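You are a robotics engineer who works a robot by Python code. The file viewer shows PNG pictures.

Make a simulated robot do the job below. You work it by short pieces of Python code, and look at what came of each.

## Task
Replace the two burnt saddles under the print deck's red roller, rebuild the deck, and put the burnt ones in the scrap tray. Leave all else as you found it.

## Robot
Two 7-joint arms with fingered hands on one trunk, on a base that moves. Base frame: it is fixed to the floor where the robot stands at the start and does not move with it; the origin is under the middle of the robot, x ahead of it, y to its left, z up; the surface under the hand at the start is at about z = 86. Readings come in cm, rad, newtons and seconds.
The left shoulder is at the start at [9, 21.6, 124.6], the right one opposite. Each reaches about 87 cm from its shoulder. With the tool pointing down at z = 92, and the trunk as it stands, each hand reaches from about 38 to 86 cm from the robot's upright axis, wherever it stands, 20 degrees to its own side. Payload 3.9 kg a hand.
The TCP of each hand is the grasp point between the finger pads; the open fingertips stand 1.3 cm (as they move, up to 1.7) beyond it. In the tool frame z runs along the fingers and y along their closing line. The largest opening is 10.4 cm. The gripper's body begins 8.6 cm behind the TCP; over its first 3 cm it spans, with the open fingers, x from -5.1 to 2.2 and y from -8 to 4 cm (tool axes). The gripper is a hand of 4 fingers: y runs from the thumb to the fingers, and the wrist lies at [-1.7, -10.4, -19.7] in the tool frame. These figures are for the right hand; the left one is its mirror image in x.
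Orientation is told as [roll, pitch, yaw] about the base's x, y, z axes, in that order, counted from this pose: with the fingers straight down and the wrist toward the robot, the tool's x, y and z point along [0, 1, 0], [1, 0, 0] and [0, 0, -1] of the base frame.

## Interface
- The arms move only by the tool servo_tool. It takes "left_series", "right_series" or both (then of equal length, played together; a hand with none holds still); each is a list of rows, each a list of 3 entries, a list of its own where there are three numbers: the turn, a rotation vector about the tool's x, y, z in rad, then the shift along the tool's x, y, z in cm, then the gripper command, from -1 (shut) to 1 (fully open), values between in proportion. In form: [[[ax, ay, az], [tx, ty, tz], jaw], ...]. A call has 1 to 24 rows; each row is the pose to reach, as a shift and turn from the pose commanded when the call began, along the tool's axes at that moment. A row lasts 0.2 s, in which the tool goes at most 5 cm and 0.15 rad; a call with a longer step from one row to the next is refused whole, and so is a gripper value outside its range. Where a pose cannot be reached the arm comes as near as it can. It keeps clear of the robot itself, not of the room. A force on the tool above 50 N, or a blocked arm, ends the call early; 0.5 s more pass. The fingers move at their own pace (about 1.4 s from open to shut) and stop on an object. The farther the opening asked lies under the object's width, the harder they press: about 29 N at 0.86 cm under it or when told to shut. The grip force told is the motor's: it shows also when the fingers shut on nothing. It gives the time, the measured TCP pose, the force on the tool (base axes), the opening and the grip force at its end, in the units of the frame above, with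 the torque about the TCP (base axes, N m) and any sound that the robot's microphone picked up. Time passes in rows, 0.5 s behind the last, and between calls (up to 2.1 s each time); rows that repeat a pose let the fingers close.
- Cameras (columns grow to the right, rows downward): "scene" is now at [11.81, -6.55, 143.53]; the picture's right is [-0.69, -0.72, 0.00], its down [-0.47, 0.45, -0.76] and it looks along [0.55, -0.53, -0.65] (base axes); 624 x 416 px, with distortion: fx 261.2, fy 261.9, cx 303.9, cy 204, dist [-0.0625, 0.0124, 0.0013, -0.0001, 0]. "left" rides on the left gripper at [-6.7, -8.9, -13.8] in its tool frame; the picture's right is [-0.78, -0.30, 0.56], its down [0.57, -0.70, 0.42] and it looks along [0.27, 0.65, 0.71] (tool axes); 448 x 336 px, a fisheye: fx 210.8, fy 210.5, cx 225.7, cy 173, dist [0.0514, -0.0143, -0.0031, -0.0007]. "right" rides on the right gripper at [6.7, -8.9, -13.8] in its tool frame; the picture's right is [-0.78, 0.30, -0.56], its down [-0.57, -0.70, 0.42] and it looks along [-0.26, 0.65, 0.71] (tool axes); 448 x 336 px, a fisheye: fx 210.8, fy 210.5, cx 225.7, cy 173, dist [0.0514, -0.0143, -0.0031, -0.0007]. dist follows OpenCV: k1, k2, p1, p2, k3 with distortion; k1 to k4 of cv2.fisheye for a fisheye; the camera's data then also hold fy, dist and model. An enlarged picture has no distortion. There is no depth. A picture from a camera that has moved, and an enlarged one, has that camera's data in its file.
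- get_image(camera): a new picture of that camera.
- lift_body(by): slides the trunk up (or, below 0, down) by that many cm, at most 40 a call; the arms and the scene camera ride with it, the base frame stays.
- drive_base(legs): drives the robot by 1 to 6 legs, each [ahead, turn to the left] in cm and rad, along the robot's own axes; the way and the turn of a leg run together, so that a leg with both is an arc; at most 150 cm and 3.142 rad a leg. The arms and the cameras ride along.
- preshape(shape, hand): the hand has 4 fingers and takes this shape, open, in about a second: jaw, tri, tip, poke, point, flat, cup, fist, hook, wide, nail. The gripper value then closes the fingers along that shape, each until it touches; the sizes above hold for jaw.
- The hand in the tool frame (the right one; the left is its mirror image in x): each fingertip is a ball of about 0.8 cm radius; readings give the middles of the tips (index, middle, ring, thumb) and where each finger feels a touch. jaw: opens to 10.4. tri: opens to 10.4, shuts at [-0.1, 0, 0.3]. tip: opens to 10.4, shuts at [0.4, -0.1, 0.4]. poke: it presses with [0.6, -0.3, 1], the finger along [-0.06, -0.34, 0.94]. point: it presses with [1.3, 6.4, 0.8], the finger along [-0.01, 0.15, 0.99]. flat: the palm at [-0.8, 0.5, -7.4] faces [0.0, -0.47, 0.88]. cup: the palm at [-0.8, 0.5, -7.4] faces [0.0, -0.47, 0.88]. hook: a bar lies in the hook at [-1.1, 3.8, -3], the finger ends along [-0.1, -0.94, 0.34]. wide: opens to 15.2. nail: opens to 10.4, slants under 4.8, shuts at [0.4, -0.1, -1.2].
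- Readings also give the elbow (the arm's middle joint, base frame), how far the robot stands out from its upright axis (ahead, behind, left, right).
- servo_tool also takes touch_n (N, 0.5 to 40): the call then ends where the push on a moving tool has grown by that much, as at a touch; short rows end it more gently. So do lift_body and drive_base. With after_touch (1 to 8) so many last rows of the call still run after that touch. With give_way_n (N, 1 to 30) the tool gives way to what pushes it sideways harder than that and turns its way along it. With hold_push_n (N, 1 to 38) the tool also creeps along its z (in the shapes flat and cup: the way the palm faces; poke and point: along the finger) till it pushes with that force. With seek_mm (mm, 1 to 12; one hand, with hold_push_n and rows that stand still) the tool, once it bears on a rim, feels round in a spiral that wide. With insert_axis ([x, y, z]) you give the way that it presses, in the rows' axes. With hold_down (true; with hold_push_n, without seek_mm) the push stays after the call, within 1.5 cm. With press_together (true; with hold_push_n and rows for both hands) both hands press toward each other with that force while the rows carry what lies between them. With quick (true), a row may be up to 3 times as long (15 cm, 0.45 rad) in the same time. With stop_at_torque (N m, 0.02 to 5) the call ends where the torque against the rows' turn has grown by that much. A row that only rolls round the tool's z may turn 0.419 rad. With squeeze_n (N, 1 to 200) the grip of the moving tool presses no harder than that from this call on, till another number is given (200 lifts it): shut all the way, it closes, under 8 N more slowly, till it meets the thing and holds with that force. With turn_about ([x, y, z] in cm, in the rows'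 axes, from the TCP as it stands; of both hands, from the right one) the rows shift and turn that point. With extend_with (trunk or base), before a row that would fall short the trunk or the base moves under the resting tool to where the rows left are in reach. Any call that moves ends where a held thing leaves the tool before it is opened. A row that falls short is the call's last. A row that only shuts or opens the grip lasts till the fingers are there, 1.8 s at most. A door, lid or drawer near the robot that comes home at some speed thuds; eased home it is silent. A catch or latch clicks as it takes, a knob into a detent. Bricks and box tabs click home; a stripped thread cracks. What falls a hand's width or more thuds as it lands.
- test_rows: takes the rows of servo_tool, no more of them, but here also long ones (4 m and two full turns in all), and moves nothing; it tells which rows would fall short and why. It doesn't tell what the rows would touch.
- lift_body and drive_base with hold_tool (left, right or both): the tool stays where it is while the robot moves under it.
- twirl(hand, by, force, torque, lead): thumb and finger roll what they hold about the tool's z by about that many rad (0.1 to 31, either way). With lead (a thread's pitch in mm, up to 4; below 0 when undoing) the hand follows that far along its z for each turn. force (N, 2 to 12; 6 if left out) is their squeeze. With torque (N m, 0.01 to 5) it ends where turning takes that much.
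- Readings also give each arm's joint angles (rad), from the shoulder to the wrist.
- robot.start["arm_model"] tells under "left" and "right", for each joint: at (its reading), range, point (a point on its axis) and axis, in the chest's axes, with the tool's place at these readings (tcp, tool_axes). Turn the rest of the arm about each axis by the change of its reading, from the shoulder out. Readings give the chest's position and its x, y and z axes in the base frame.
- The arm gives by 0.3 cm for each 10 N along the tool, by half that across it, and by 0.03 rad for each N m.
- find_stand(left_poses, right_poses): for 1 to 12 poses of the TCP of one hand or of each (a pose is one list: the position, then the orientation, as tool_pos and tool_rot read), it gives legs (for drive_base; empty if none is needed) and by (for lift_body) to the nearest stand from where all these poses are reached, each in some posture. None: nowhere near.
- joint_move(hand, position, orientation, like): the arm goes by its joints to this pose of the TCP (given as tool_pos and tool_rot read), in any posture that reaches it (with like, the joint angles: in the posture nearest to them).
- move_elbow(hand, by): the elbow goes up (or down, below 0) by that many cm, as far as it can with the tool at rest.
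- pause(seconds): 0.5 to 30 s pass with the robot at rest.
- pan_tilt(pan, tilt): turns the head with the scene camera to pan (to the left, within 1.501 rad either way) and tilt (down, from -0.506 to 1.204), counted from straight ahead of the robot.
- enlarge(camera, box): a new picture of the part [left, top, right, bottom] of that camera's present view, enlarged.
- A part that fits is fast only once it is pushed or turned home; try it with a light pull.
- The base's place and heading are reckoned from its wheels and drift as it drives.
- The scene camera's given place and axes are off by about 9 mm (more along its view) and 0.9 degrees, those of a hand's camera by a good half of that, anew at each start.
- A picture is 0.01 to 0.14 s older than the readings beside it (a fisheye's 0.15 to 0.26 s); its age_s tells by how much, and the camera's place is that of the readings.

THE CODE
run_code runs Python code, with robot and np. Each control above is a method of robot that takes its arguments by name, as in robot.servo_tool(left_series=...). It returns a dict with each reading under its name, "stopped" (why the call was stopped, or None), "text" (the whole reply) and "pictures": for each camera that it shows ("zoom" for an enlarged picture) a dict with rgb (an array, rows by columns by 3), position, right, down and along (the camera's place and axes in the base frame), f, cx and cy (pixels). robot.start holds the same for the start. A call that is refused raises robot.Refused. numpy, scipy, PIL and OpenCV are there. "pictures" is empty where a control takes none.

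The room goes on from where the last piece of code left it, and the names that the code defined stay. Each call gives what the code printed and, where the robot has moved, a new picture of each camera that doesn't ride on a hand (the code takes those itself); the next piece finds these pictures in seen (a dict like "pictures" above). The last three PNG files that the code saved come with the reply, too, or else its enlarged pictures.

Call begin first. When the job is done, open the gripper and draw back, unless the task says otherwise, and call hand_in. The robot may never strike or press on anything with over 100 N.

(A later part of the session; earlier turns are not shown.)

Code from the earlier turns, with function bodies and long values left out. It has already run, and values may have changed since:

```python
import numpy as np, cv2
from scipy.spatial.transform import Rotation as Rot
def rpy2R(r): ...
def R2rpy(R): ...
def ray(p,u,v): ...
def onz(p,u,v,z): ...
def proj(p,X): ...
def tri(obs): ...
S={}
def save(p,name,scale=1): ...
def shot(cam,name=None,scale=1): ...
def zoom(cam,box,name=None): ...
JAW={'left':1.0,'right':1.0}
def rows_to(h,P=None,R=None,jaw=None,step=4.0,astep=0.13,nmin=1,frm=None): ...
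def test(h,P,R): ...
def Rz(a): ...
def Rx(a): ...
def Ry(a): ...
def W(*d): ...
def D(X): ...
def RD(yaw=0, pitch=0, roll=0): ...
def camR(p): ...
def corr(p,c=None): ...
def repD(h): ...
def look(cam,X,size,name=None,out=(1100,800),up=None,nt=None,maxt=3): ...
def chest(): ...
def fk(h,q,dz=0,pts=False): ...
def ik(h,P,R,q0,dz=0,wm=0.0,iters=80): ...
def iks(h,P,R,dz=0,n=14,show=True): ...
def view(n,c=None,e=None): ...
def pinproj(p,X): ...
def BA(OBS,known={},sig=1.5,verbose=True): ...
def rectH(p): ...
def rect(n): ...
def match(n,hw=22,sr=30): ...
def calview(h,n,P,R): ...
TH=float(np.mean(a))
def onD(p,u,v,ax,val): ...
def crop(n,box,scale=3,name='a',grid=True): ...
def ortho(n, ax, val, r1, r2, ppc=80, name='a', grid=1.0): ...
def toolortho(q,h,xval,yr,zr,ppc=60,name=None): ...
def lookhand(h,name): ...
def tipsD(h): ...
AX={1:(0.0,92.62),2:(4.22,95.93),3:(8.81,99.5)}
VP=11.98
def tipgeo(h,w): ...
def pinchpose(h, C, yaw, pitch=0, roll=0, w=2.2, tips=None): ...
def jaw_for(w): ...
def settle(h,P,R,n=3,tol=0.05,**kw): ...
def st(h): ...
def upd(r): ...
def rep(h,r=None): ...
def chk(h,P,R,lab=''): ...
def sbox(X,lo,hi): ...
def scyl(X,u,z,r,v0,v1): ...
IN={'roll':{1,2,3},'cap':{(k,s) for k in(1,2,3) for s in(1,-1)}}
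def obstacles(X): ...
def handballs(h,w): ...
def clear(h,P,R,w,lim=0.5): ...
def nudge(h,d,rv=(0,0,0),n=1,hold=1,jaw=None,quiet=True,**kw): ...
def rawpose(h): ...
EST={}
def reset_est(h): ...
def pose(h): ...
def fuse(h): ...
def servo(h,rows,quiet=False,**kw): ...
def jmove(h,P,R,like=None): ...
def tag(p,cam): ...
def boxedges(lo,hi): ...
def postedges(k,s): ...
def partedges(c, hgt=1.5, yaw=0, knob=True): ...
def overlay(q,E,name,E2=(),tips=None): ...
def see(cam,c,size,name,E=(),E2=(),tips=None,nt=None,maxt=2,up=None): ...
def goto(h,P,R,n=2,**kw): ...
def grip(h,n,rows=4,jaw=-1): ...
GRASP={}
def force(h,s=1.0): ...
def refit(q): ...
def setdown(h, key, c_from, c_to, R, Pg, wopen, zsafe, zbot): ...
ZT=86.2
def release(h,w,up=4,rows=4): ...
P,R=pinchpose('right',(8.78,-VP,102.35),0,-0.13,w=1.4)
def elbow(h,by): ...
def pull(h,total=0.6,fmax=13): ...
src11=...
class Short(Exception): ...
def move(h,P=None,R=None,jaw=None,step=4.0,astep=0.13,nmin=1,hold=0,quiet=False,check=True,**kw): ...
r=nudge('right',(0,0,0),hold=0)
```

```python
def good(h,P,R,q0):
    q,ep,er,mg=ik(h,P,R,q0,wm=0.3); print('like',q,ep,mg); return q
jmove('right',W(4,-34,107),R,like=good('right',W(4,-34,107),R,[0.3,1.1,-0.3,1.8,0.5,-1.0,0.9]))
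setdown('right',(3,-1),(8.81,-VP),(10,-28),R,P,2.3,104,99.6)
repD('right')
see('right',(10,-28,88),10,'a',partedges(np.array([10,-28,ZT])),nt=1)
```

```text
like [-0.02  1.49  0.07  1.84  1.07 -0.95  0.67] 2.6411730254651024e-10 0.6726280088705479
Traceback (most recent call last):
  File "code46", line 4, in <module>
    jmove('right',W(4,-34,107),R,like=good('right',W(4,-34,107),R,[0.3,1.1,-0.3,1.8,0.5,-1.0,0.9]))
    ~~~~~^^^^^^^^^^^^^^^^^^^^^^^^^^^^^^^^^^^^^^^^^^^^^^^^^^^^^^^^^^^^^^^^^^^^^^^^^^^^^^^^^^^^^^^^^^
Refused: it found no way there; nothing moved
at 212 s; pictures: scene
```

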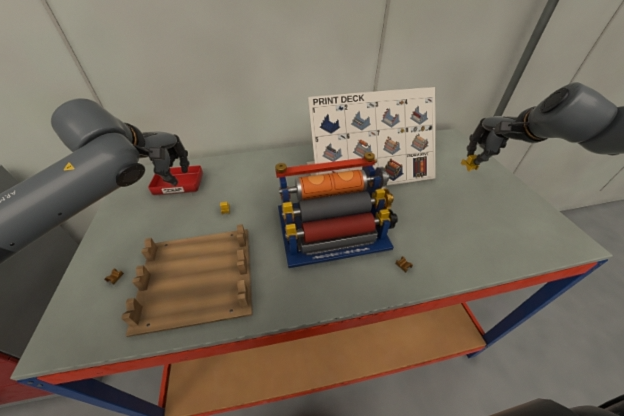

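```python
def pathinfo(h,q1):
    q0=np.array(S[h+'_joint angles']); ps=[fk(h,q0+(q1-q0)*s) for s in np.linspace(0,1,15)]
    X=np.array([D(p[0]) for p in ps]); a=max(np.linalg.norm(Rot.from_matrix(p[1]@ps[0][1].T).as_rotvec()) for p in ps)
    return X.min(0),X.max(0),round(a,2)
Pq=W(2,-34,108)
for q0 in ([0.2,2.2,-0.6,1.85,1.3,-0.2,1.2],[0.3,1.9,-0.5,1.85,1.3,-0.5,1.0],[0.3,1.6,-0.3,1.85,1.1,-0.8,0.9],[0.3,1.2,-0.2,1.85,0.9,-1.0,0.8]):
    q,ep,er,mg=ik('right',Pq,R,q0); print(q,round(ep,2),pathinfo('right',q))
```

```text
[ 0.02  2.17 -0.4   1.93  1.37 -0.37  0.96] 0.0 (array([  1.92, -35.64, 108.  ]), array([  5.7 , -33.65, 112.88]), np.float64(0.2))
[ 0.22  2.09 -0.55  1.95  1.33 -0.45  0.92] 0.0 (array([  1.92, -36.77, 108.  ]), array([  5.61, -34.  , 113.71]), np.float64(0.24))
[-0.01  2.19 -0.39  1.93  1.37 -0.35  0.97] 0.0 (array([  1.92, -35.48, 108.  ]), array([  5.68, -33.59, 112.75]), np.float64(0.19))
[-0.14  1.45  0.23  1.9   1.07 -1.    0.65] 0.0 (array([  1.92, -36.5 , 108.  ]), array([  9.12, -32.54, 114.51]), np.float64(0.4))
at 212 s; pictures: none, as the robot has not moved
```

```python
for like in ([0.02,2.17,-0.4,1.93,1.37,-0.37,0.96],[-0.14,1.45,0.23,1.9,1.07,-1.0,0.65]):
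    try: jmove('right',Pq,R,like=like)
    except robot.Refused as e: print('refused',e)
```

```text
refused it found no way there; nothing moved
refused it found no way there; nothing moved
at 212 s; pictures: scene
```

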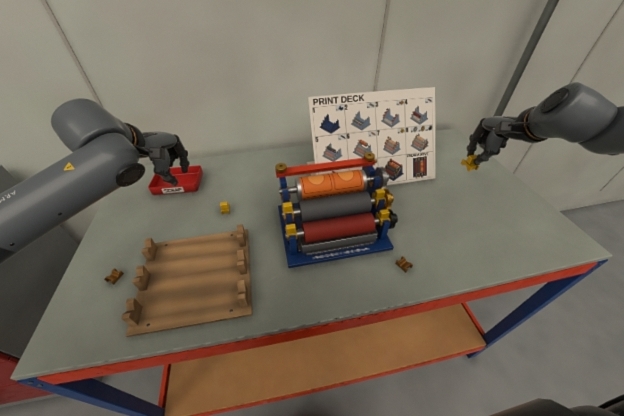

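```python
q=np.array(S['right_joint angles']); q[5]=-0.3
P1,R1=fk('right',q); print(D(P1),Rot.from_matrix(R1@R.T).as_rotvec()@Rz(TH))
move('right',P1,R1,astep=0.08); repD('right')
elbow('right',-12)
elbow('right',-12)
```

```text
[  6.46 -40.71 115.1 ] [-0.26 -0.37 -0.18]
right t 213.4 D [  6.5  -40.61 115.2 ] F [0.34 0.3  1.  ] w 1.01 gf 8.1 touch [[0.6, 0.79, 0.4], None, None, [0.27, -0.49, 0.31]] stop None
right D [  6.5  -40.61 115.2 ] joints [-0.201, 2.32, -0.438, 1.703, -0.106, -0.304, 2.498] elbow [-42.84 -27.46 140.19]
right D [  6.51 -40.58 115.23] joints [1.559, 2.004, -1.892, 1.855, 0.281, -0.515, 1.616] elbow [-46.29 -33.13 131.31]
right D [  6.51 -40.57 115.25] joints [1.922, 2.016, -2.22, 1.85, 0.312, -0.534, 1.536] elbow [-46.39 -32.83 129.83]
at 218 s; pictures: scene
```

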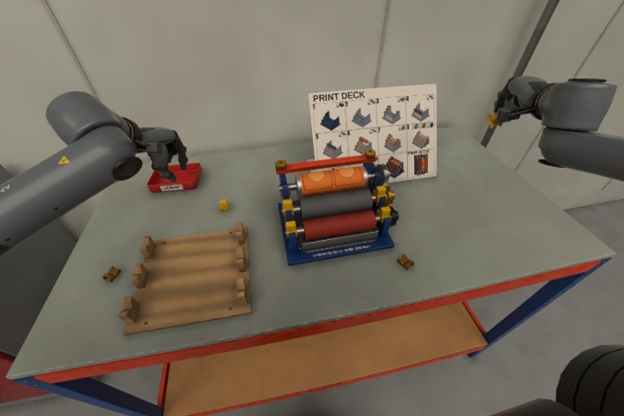

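```python
reset_est('right')
qg=np.array([-0.14,1.45,0.23,1.9,1.07,-1.0,0.65]); print(pathinfo('right',qg))
try: jmove('right',Pq,R,like=qg)
except robot.Refused as e: print('refused',e)
print(S['chest position'])
```

```text
(array([  2.  , -40.62, 106.9 ]), array([ 11.35, -28.22, 116.76]), np.float64(0.48))
right t 222.2 D [  2.08 -34.01 108.02] F [ 0.24 -0.14  0.5 ] w 0.94 gf 7.6 touch [[0.64, 0.64, 0.42], None, None, [0.21, -0.65, 0.21]] stop None
right D [  2.08 -34.01 108.02] joints [-0.12, 1.454, 0.251, 1.899, 1.093, -1.037, 0.634] elbow [-45.98 -34.52 117.87]
[-9.2, -22.91, 120.88]
at 222 s; pictures: scene
```

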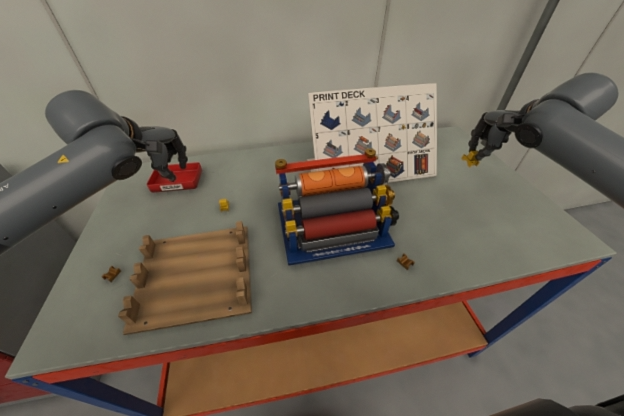

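```python
setdown('right',(3,-1),(8.81,-VP),(10,-28),R,P,2.3,102,99.6)
repD('right')
see('right',(10,-28,88),10,'a',partedges(np.array([10,-28,ZT])),nt=1)
```

```text
right t 229.2 D [  9.85 -28.29  89.34] F [ 0.39 -0.31  1.4 ] w 0.95 gf 8.0 touch [[0.61, 0.73, 0.35], None, None, [0.2, -0.58, 0.28]] stop stopped in row 14 (right hand): the force on the tool changed by as much as was asked; the commanded pose now lies on the row's line, as far along as the tool got
right t 229.2 index [ 11.28 -27.84  89.09] thumb [  8.73 -28.04  88.83] w 0.95 gf 8.0 F [ 0.39 -0.31  1.4 ] touch [[0.61, 0.73, 0.35], None, None, [0.2, -0.58, 0.28]] stop stopped in row 14 (right hand): the force on the tool changed by as much as was asked; the commanded pose now lies on the row's line, as far along as the tool got
dz at touch 0.08254178471091222
right D [  9.85 -28.29  89.34] joints [0.257, 1.089, -0.372, 1.607, 0.613, -0.826, 0.78] elbow [-38.69 -30.2  107.54]
at 229 s; pictures: scene, a.png
```

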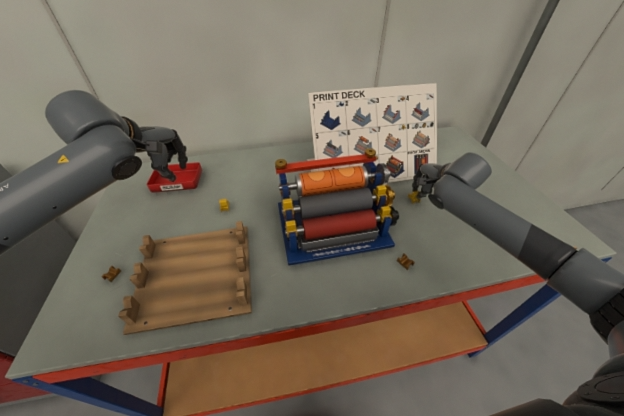

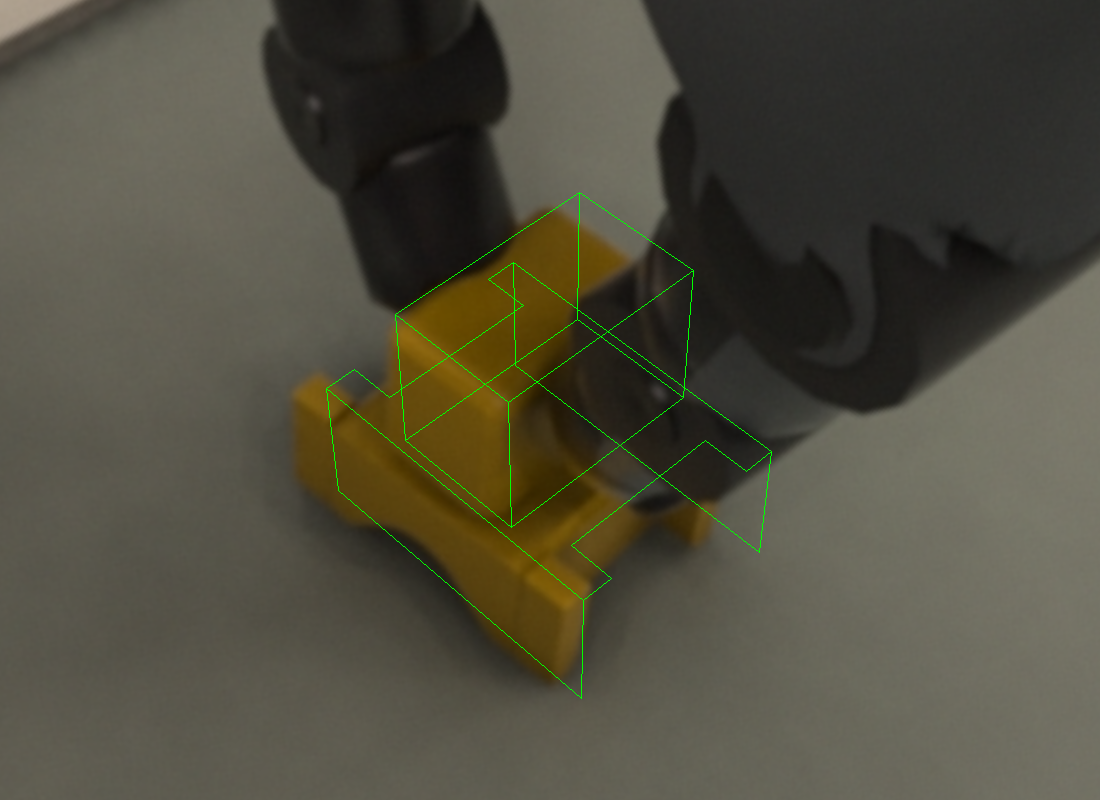

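```python
release('right',2.4)
see('right',(10,-28,88),10,'a',partedges(np.array([10,-28,ZT])),nt=1)
move('right',W(2,-28,108),RD(0,-0.34),quiet=True)
upd(robot.preshape(shape='jaw',hand='right')); JAW['right']=jaw_for(6.0)
servo('right',[[[0,0,0],[0,0,0],JAW['right']]]*3,quiet=True,squeeze_n=200); print(S['right_fingertips'],S['right_grip_width'])
def rollpose(c,r,phf,phb,v):
    # c=(u,z) roller axis, contacts at angles phf (front) and phb (back), degrees
    a=np.array([c[0]+(r+.78)*np.cos(np.radians(phf)),v,c[1]+(r+.78)*np.sin(np.radians(phf))])
    b=np.array([c[0]+(r+.72)*np.cos(np.radians(phb)),v,c[1]+(r+.72)*np.sin(np.radians(phb))])
    pitch=-np.arctan2(b[2]-a[2],b[0]-a[0]); R=RD(0,pitch)
    return W((a+b)/2)-R@np.array([0,-0.05,0.3]),R,np.linalg.norm(b-a)-1.5
Po,Ro,wo=rollpose(AX[3],3.0,177,42,-1.0); print(D(Po),R2rpy(Ro),wo)
move('right',Po+[0,0,7],Ro,quiet=True); repD('right')
move('left',W(19,29,104),RD(-1.0,0,-0.3),quiet=True); repD('left')
goto('right',Po-Ro[:,2]*2.5,Ro); print(tipsD('right'))
see('left',(8.8,0,102),18,'b',tips='right')
```

```text
right t 230.9 index [ 11.99 -28.05  89.33] thumb [  7.96 -27.97  88.75] w 2.45 gf 0.0 F [ 0.22 -0.05 -0.4 ] touch None stop None
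[[0.97, 3.67, 0.39], [-1.11, 3.82, 0.41], [-3.24, 3.79, -0.02], [-0.02, -3.83, 0.31]] 6.07
[  8.25  -1.   101.14] [ 0.   -0.34 -0.26] 5.429134536770482
right D [  8.21  -0.95 108.15] joints [0.684, 1.052, -0.634, 2.131, 0.454, -1.3, 1.075] elbow [-30.04 -27.12 111.43]
left D [ 18.92  29.12 103.95] joints [1.229, 0.63, -0.696, 0.897, 1.775, -1.157, -0.667] elbow [-20.1   49.05 117.53]
[[ 11.05  -0.05 104.33]
 [ 11.2   -2.13 104.36]
 [ 11.03  -4.26 104.75]
 [  3.87  -1.09 101.91]]
at 243 s; pictures: scene, a.png, b.png
```

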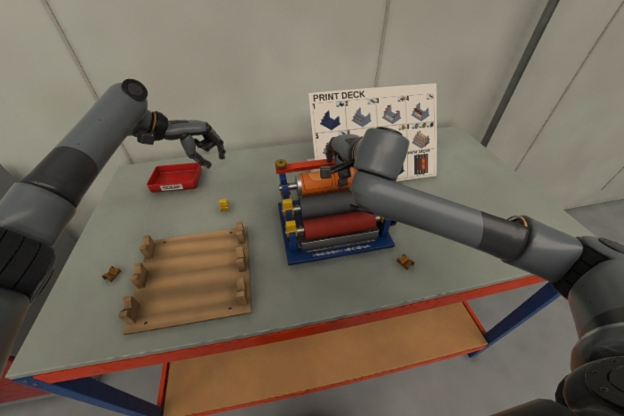

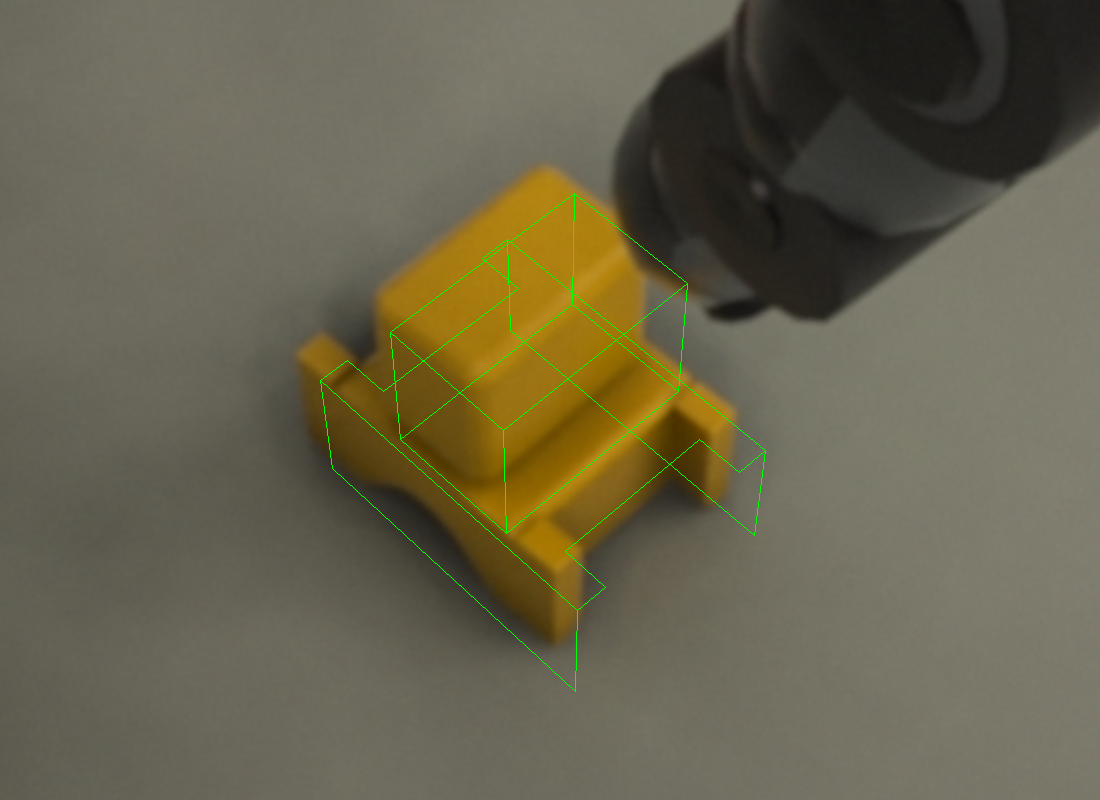

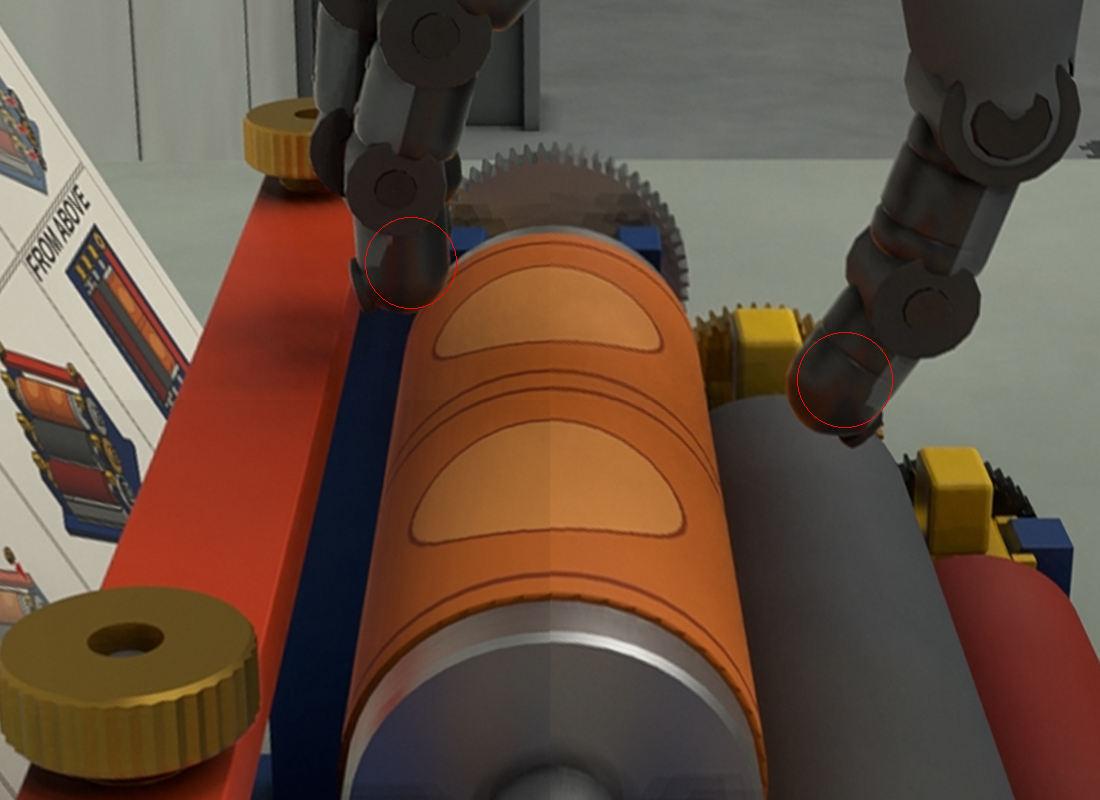

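```python
servo('right',[[[0,0,0],[0,0,0],jaw_for(5.45)]]*3,quiet=True)
Pg=Po-Ro[:,1]*0.12
goto('right',Pg-Ro[:,2]*1.5,Ro); print(tipsD('right'),S['right_grip_width'])
move('right',Pg+Ro[:,2]*0.3,Ro,step=0.12,hold=1,touch_n=3); print(tipsD('right')); print((pose('right')[0]-Pg)@Ro)
see('left',(8.8,0,101),14,'b',tips='right')
```

```text
[[ 11.09  -0.   103.27]
 [ 11.08  -2.06 103.32]
 [ 10.89  -4.3  103.7 ]
 [  4.3   -0.95 101.02]] 5.49
right t 248.0 D [  8.19  -0.98 101.2 ] F [-0.39 -0.1   0.7 ] w 5.43 gf 0.1 touch [None, [-1.09, 4.26, 0.48], None, None] stop stopped in row 15 (right hand): the force on the tool changed by as much as was asked; the commanded pose now lies on the row's line, as far along as the tool got
[[ 11.66  -0.   101.97]
 [ 11.63  -2.06 102.02]
 [ 11.44  -4.3  102.41]
 [  4.87  -0.94  99.67]]
[ 0.02  0.08 -0.07]
at 248 s; pictures: scene, b.png
```

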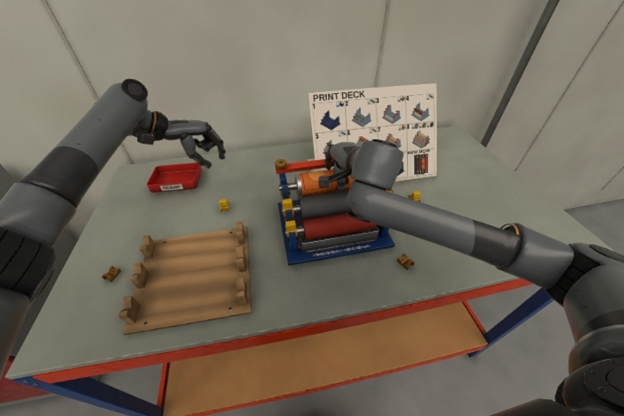

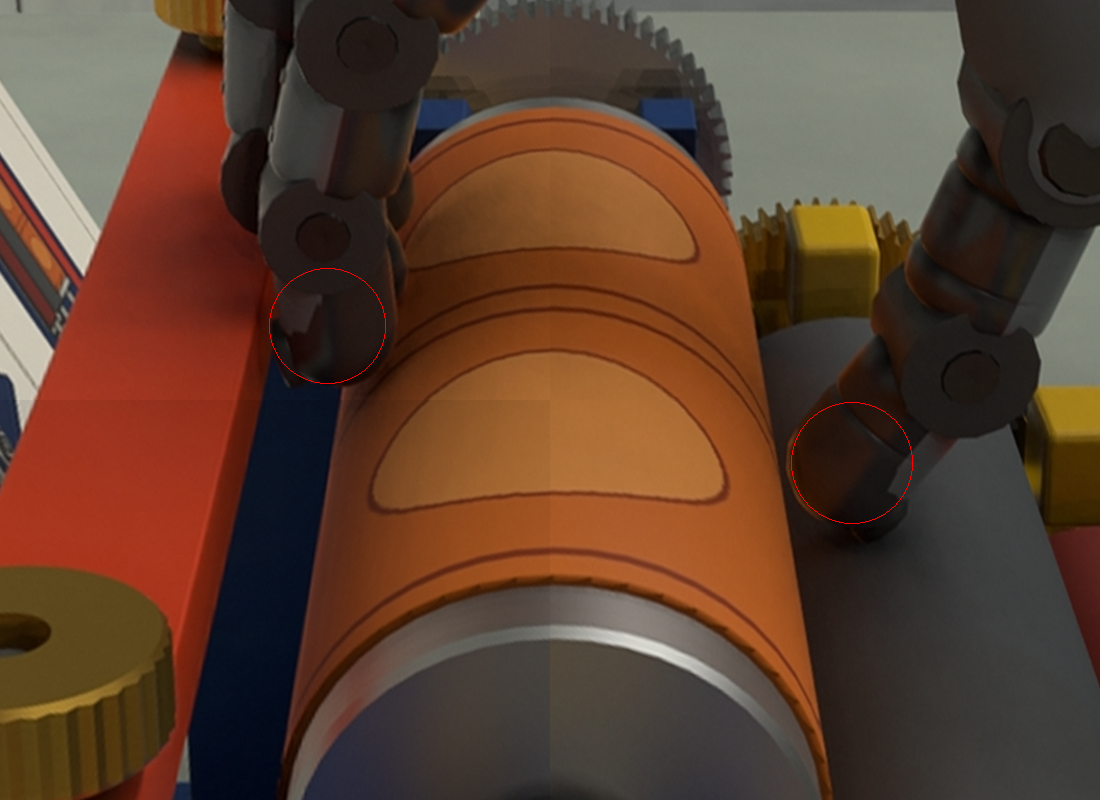

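```python
def ft(h): return np.array(S[h+'_ft_force'])@Rz(TH),np.array(S[h+'_wrist_torque'])@Rz(TH)
grip('right',25,rows=5); print(tipsD('right'),ft('right'))
for i in range(7):
    nudge('right',(0,0,0.12),hold=3); print(D(rawpose('right')[0]),*ft('right'),S['right_grip_width'],S['right_grip_force'])
print(tipsD('right'),S.get('right_touch'))
see('left',(8.8,4,101),16,'b',tips='right')
```

```text
right t 249.6 index [ 11.28   0.08 101.93] thumb [ 5.24 -0.93 99.88] w 4.67 gf 5.3 F [ 1.31 -0.27  2.9 ] touch [[1.0, 2.58, 0.7], [-1.11, 2.57, 0.67], [-3.23, 2.35, 0.41], [0.02, -2.62, 0.57]] stop None
[[ 11.28   0.08 101.93]
 [ 11.32  -2.06 101.98]
 [ 10.98  -4.14 102.34]
 [  5.24  -0.93  99.88]] (array([ 1.31, -0.27,  2.9 ]), array([-0.07, -0.01,  0.06]))
[  8.18  -0.85 101.37] [ 1.6 -0.2  1.3] [ 0.02 -0.    0.03] 4.63 4.9
[  8.08  -0.99 101.39] [ 1.2  -0.62  0.7 ] [ 0.01 -0.04  0.02] 4.62 4.8
[  8.22  -0.86 101.41] [-1.3  -0.55  0.3 ] [ 0.02 -0.05  0.05] 4.51 5.2
[  8.13  -1.01 101.67] [-0.99 -0.16 -0.2 ] [-0.    0.04 -0.02] 4.3 5.0
[  8.08  -0.8  101.74] [-1.44  0.35 -0.4 ] [-0.04 -0.   -0.01] 4.16 4.9
[  7.95  -1.06 101.91] [-3.26  0.59  0.3 ] [0.02 0.08 0.02] 3.99 4.9
[  8.07  -0.94 102.11] [-3.49  1.46  0.8 ] [ 0.    0.06 -0.03] 3.56 4.9
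[[ 10.63   0.   102.45]
 [ 10.71  -2.   102.56]
 [ 10.26  -4.03 102.74]
 [  5.53  -0.86 100.81]] [[0.9, 2.03, 0.8], [-1.14, 2.01, 0.74], None, [0.05, -2.27, 0.73]]
at 256 s; pictures: scene, b.png
```

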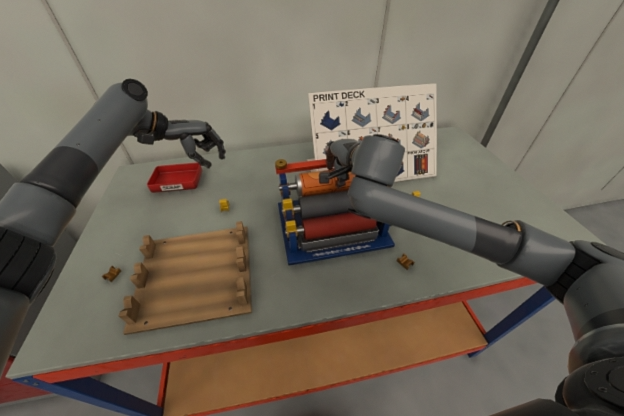

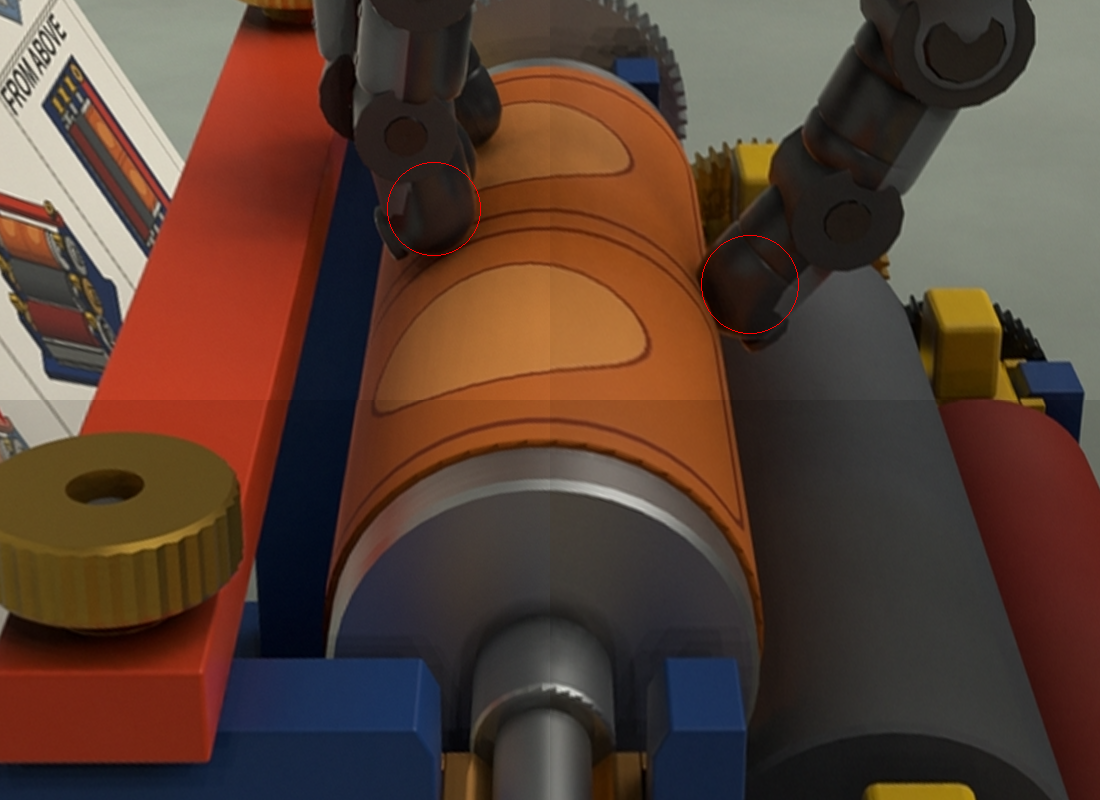

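```python
servo('right',[[[0,0,0],[0,0,0],jaw_for(4.6)]]*3,quiet=True,squeeze_n=15)
p=pose('right')[0]; move('right',p-Ro[:,2]*2,Ro,quiet=True); move('right',W(4,-6,110),Ro,quiet=True)
move('right',W(4,-20,110),RD(0,-0.1),quiet=True)
upd(robot.preshape(shape='tip',hand='right')); servo('right',[[[0,0,0],[0,0,0],jaw_for(3.6)]]*3,quiet=True)
def obstacles2(X,_o=obstacles):
    o=_o(X)
    for k in IN['roll']:
        u,z=AX[k]; o['hub%d'%k]=scyl(X,u,z,1.3,-15.7,-14.3)
    for k in(1,2,3):
        u,z=AX[k]
        for s in(1,-1): o['saddle%d%+d'%(k,s)]=sbox(X,(u-1.7,s*12-1.2,z-1.3),(u+1.7,s*12+1.2,z+0.1))
    return o
obstacles=obstacles2
for yaw in(0,-0.12):
 for ro in(0,-0.1,-0.2,-0.3):
  for pt in (0,-0.15):
    P,R=pinchpose('left',(8.81,10.0,99.4),yaw,pt,ro,w=1.7); print(yaw,ro,pt,end=''); clear('left',P,R,2.3,0.3)
for ro in(0.1,0.2,0.3):
    P,R=pinchpose('right',(8.81,-15.15,99.35),0,0,ro,w=2.6); print(ro,end=''); clear('right',P,R,3.4,0.4)
```

```text
0 0 0  clear [(-0.43, 'nut+1', 'mid'), (-0.22, 'bar', 'index'), (-0.11, 'roller3', 'thumb'), (0.08, 'saddle3+1', 'index'), (0.22, 'frame b3+1', 'index')]
0 0 -0.15  clear [(-0.11, 'roller3', 'thumb'), (0.08, 'saddle3+1', 'index'), (0.14, 'nut+1', 'mid'), (0.24, 'frame b3+1', 'index')]
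0 -0.1 0  clear [(-0.46, 'nut+1', 'index'), (-0.23, 'bar', 'index'), (0.04, 'frame b3+1', 'index'), (0.04, 'roller3', 'thumb'), (0.07, 'saddle3+1', 'index')]
0 -0.1 -0.15  clear [(-0.01, 'roller3', 'thumb'), (0.02, 'nut+1', 'index'), (0.05, 'saddle3+1', 'index'), (0.06, 'frame b3+1', 'index')]
0 -0.2 0  clear [(-0.7, 'nut+1', 'index'), (-0.25, 'bar', 'index'), (-0.14, 'frame b3+1', 'index'), (0.05, 'saddle3+1', 'index'), (0.13, 'roller3', 'thumb')]
0 -0.2 -0.15  clear [(-0.18, 'nut+1', 'index'), (-0.13, 'frame b3+1', 'index'), (0.02, 'saddle3+1', 'index'), (0.07, 'roller3', 'thumb')]
0 -0.3 0  clear [(-0.88, 'nut+1', 'index'), (-0.35, 'frame b3+1', 'index'), (-0.27, 'bar', 'index'), (0.02, 'saddle3+1', 'index'), (0.13, 'roller3', 'thumb'), (0.15, 'frame p3+1', 'thumb')]
0 -0.3 -0.15  clear [(-0.31, 'frame b3+1', 'index'), (-0.31, 'nut+1', 'index'), (-0.02, 'saddle3+1', 'index'), (0.04, 'roller3', 'thumb'), (0.28, 'bar', 'index')]
-0.12 0 0  clear [(-0.68, 'nut+1', 'mid'), (-0.22, 'bar', 'index'), (-0.11, 'saddle3+1', 'thumb'), (0.04, 'roller3', 'index'), (0.23, 'frame p3+1', 'thumb')]
-0.12 0 -0.15  clear [(-0.12, 'saddle3+1', 'thumb'), (-0.11, 'nut+1', 'mid'), (0.04, 'roller3', 'index'), (0.23, 'frame p3+1', 'thumb')]
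-0.12 -0.1 0  clear [(-0.67, 'nut+1', 'mid'), (-0.22, 'bar', 'index'), (-0.11, 'saddle3+1', 'thumb'), (0.06, 'roller3', 'index'), (0.12, 'frame p3+1', 'thumb')]
-0.12 -0.1 -0.15  clear [(-0.1, 'nut+1', 'mid'), (-0.09, 'saddle3+1', 'thumb'), (0.09, 'roller3', 'index'), (0.18, 'frame p3+1', 'thumb')]
-0.12 -0.2 0  clear [(-0.6, 'nut+1', 'mid'), (-0.23, 'bar', 'index'), (-0.11, 'saddle3+1', 'thumb'), (-0.01, 'frame p3+1', 'thumb'), (0.07, 'roller3', 'index'), (0.19, 'frame b3+1', 'index')]
-0.12 -0.2 -0.15  clear [(-0.06, 'saddle3+1', 'thumb'), (-0.03, 'nut+1', 'mid'), (0.12, 'frame p3+1', 'thumb'), (0.12, 'roller3', 'index'), (0.2, 'frame b3+1', 'index')]
-0.12 -0.3 0  clear [(-0.72, 'nut+1', 'index'), (-0.25, 'bar', 'mid'), (-0.14, 'frame p3+1', 'thumb'), (-0.1, 'saddle3+1', 'thumb'), (-0.01, 'frame b3+1', 'index'), (0.07, 'roller3', 'index')]
-0.12 -0.3 -0.15  clear [(-0.2, 'nut+1', 'index'), (-0.03, 'saddle3+1', 'thumb'), (0.01, 'frame b3+1', 'index'), (0.05, 'frame p3+1', 'thumb'), (0.16, 'roller3', 'index')]
0.1  clear [(-0.12, 'gear3', 'thumb')]
0.2  clear [(-0.08, 'gear3', 'thumb')]
0.3  clear [(-0.08, 'gear3', 'thumb')]
at 264 s; pictures: scene
```

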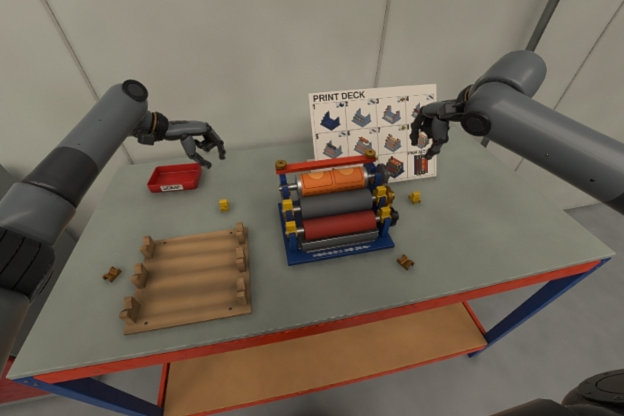

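```python
def minclear(h,P,R,w,skip=()):
    X,r,nm=handballs(h,w); o=obstacles(D(P+X@R.T))
    return min((d-r).min() for k,d in o.items() if not any(k.startswith(s) for s in skip))
res=[]
for yaw in(-0.2,-0.13,-0.06,0,0.06):
 for ro in(0.05,0,-0.05,-0.1,-0.15,-0.2):
  for pt in (-0.15,-0.25,-0.35,-0.5):
   for v in(9.85,9.92,10.0):
    P,R=pinchpose('left',(8.81,v,99.42),yaw,pt,ro,w=1.7); res.append((round(min(minclear('left',P,R,w,('shoulder3',)) for w in(1.6,2.4)),3),yaw,ro,pt,v))
res.sort(reverse=True); print(res[:14])
res=[]
for yaw in(-0.06,0,0.06,0.12,0.2):
 for ro in(0,0.1,0.2,0.3):
  for pt in (0,-0.15,-0.3):
    P,R=pinchpose('right',(8.81,-15.15,99.4),yaw,pt,ro,w=2.6); res.append((round(min(minclear('right',P,R,w,('hub3',)) for w in(2.5,3.4)),3),yaw,ro,pt))
res.sort(reverse=True); print(res[:14])
```

```text
[(np.float64(0.043), -0.06, -0.15, -0.15, 9.85), (np.float64(0.036), -0.13, -0.2, -0.5, 9.85), (np.float64(0.029), -0.06, -0.15, -0.35, 9.92), (np.float64(0.026), -0.06, -0.2, -0.5, 10.0), (np.float64(0.023), -0.06, -0.2, -0.25, 9.92), (np.float64(0.021), -0.13, -0.15, -0.5, 9.85), (np.float64(0.02), -0.06, -0.2, -0.35, 9.92), (np.float64(0.017), -0.06, -0.1, -0.35, 9.92), (np.float64(0.013), -0.06, -0.15, -0.25, 9.92), (np.float64(0.005), -0.06, -0.1, -0.15, 9.85), (np.float64(0.003), -0.06, -0.15, -0.25, 9.85), (np.float64(0.003), -0.13, -0.2, -0.35, 9.85), (np.float64(0.002), -0.06, -0.1, -0.25, 9.92), (np.float64(-0.002), -0.06, -0.05, -0.35, 9.92)]
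[(np.float64(-0.006), 0.06, 0.2, -0.15), (np.float64(-0.009), 0.12, 0.3, -0.3), (np.float64(-0.032), 0.06, 0.1, -0.15), (np.float64(-0.033), 0.06, 0.1, -0.3), (np.float64(-0.045), 0.06, 0.3, -0.15), (np.float64(-0.062), 0.06, 0.3, 0), (np.float64(-0.066), 0.06, 0.2, 0), (np.float64(-0.067), 0.12, 0.2, -0.3), (np.float64(-0.069), 0.06, 0.1, 0), (np.float64(-0.071), 0.06, 0, 0), (np.float64(-0.071), 0.06, 0, -0.15), (np.float64(-0.071), 0.06, 0, -0.3), (np.float64(-0.079), 0.06, 0.2, -0.3), (np.float64(-0.079), 0, 0.3, 0)]
at 264 s; pictures: none, as the robot has not moved
```

```python
PL,RL=pinchpose('left',(8.81,9.92,99.42),-0.06,-0.25,-0.15,w=1.7)
PR,RR_=pinchpose('right',(8.81,-15.18,99.4),0.06,-0.15,0.2,w=2.6)
servo('left',[[[0,0,0],[0,0,0],jaw_for(2.3)]],quiet=True)
move('left',W(12,24,111),RL,quiet=True); move('left',PL+[0,0,9],RL,quiet=True); goto('left',PL+[0,0,5.5],RL); goto('left',PL+[0,0,4.5],RL); st('left'); repD('left')
see('left',(8.81,10,102),12,'a',postedges(3,1),tips='left')
see('scene',(8.81,10,102),14,'b',postedges(3,1),tips='left',nt=1)
```

```text
left t 271.2 index [ 10.68   9.83 104.31] thumb [  6.75   9.86 103.32] w 2.39 gf 0.0 F [-0.6  -0.47  0.  ] touch None stop None
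left D [  8.68  10.33 104.14] joints [1.194, 0.473, -1.157, 1.709, 0.387, -1.475, 1.648] elbow [-19.87  44.47 113.51]
at 271 s; pictures: scene, a.png, b.png
```

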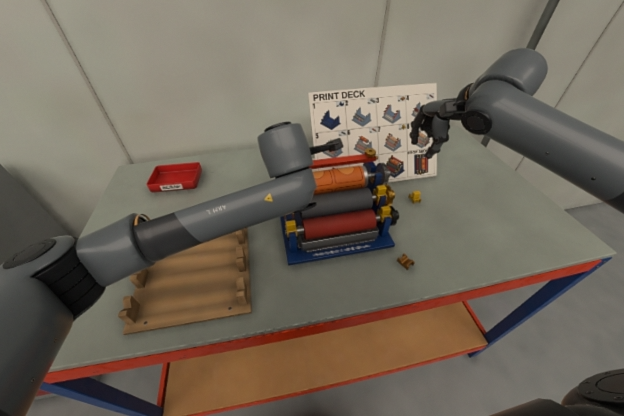

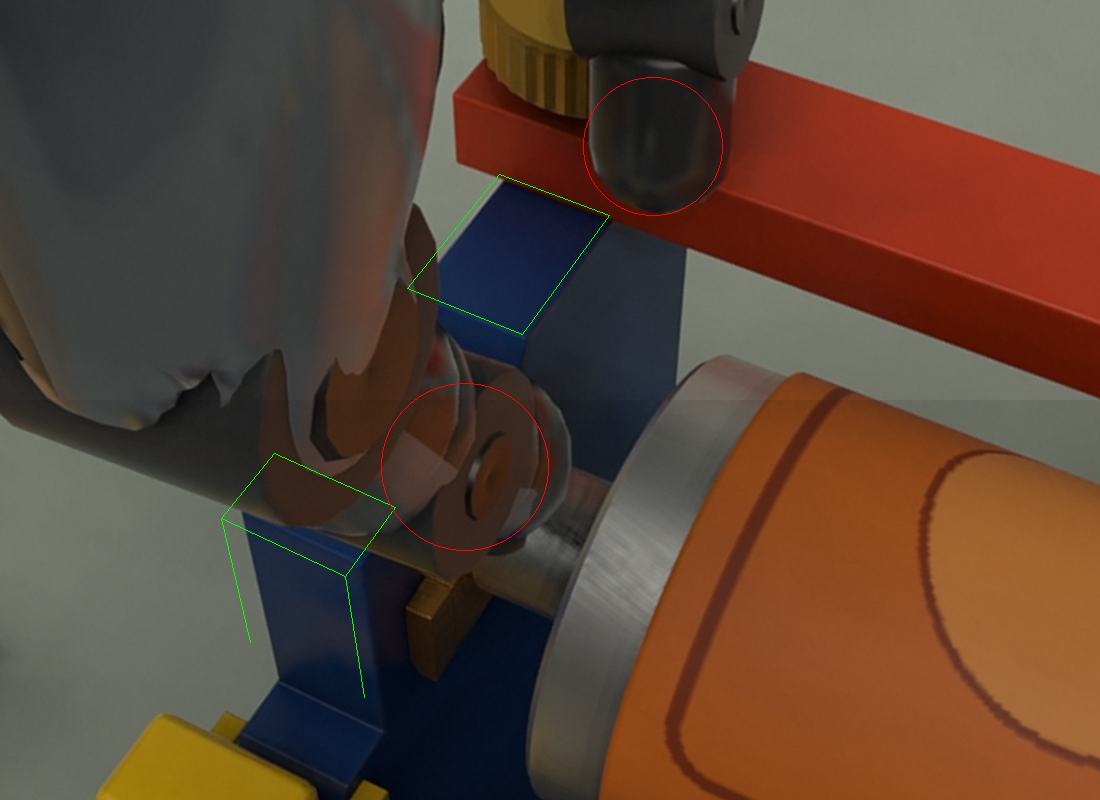

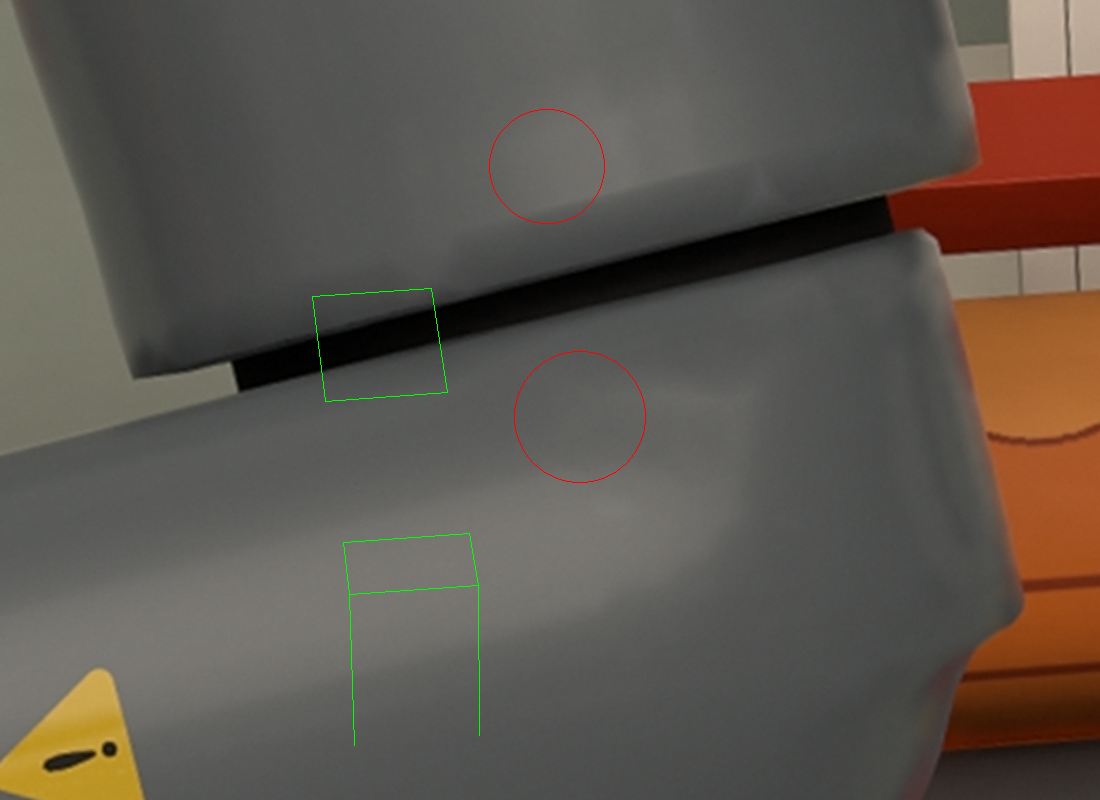

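```python
PL=PL+Rz(TH)@[0,0.1,0]
goto('left',PL+[0,0,4.0],RL)
for dz in(3,2,1.2,0.5,0):
    move('left',PL+[0,0,dz],RL,step=0.2,hold=3,touch_n=3,quiet=True); st('left')
    if S['stopped']: break
see('left',(8.81,10,100.5),12,'a',postedges(3,1),tips='left')
```

```text
left t 273.7 index [ 10.66   9.94 102.81] thumb [  6.72   9.97 101.83] w 2.39 gf 0.0 F [ 0.51 -0.38  0.6 ] touch None stop None
left t 275.5 index [ 10.65   9.91 101.83] thumb [  6.72   9.94 100.84] w 2.39 gf 0.0 F [-0.7  -0.08  0.  ] touch None stop None
left t 277.3 index [ 10.64   9.95 101.04] thumb [  6.71   9.98 100.05] w 2.39 gf 0.1 F [-0.05  0.19 -0.3 ] touch None stop None
left t 278.9 index [ 10.66   9.97 100.33] thumb [ 6.73  9.99 99.34] w 2.39 gf 0.0 F [-0.03  0.51 -0.5 ] touch None stop None
left t 280.3 index [10.66  9.95 99.82] thumb [ 6.73  9.98 98.83] w 2.39 gf 0.0 F [-0.58 -0.15  0.6 ] touch None stop None
at 280 s; pictures: scene, a.png
```

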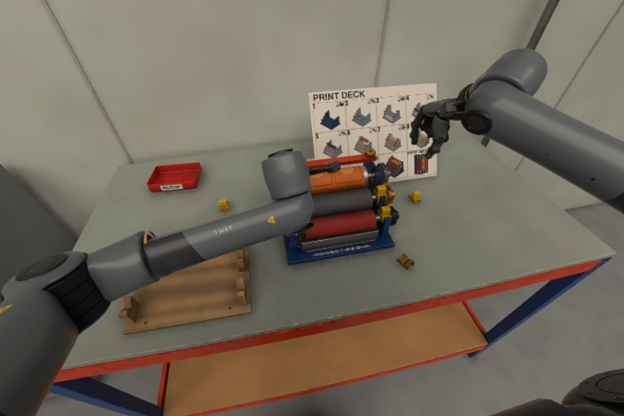

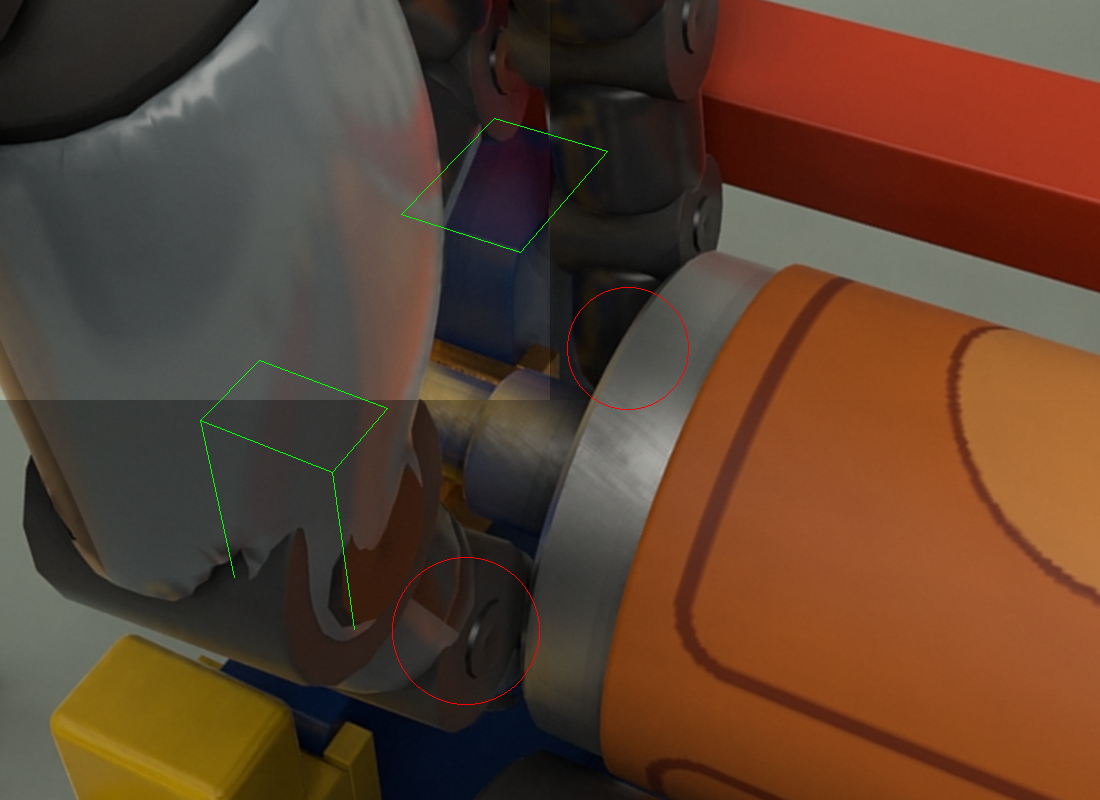

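```python
nudge('left',(0.08,0,-0.08),touch_n=3)
grip('left',16); print(S['left_fingertips'])
servo('right',[[[0,0,0],[0,0,0],jaw_for(3.5)]],quiet=True)
move('right',PR+Rz(TH)@[0,-0.3,7],RR_,quiet=True); goto('right',PR+Rz(TH)@[0,-0.3,4.5],RR_); repD('right')
for dz in(3,1.5,0):
    move('right',PR+Rz(TH)@[0,-0.3,dz],RR_,step=0.25,hold=2,touch_n=3,quiet=True); st('right')
    if S['stopped']: break
see('right',(8.81,-14,100),12,'a',postedges(3,-1),tips='right')
see('scene',(8.81,-14,100),14,'b',postedges(3,-1),tips='right',nt=1)
```

```text
left t 283.1 index [10.18  9.87 99.61] thumb [ 7.42 10.11 98.96] w 1.42 gf 16.4 F [ 1.28 -1.32  0.1 ] touch [[-0.72, 0.67, 0.26], None, None, [-0.03, -1.06, 0.07]] stop None
[[-0.8, 1.24, 0.43], [1.04, -0.17, -5.71], [3.04, -0.46, -6.47], [0.01, -1.48, 0.26]]
right D [  8.7  -15.98 104.13] joints [0.391, 1.258, -0.304, 1.957, 0.913, -1.051, 0.923] elbow [-37.34 -31.66 113.74]
right t 288.9 index [ 11.27 -15.42 102.73] thumb [  6.08 -15.49 101.86] w 3.61 gf 0.0 F [ 0.19  0.46 -0.3 ] touch None stop None
right t 290.7 index [ 11.29 -15.43 101.25] thumb [  6.1  -15.5  100.38] w 3.61 gf 0.1 F [-0.03  0.51  0.1 ] touch None stop None
right t 292.7 index [ 11.25 -15.43  99.76] thumb [  6.07 -15.49  98.9 ] w 3.61 gf 0.1 F [ 0.03 -0.51  0.3 ] touch None stop None
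at 293 s; pictures: scene, a.png, b.png
```

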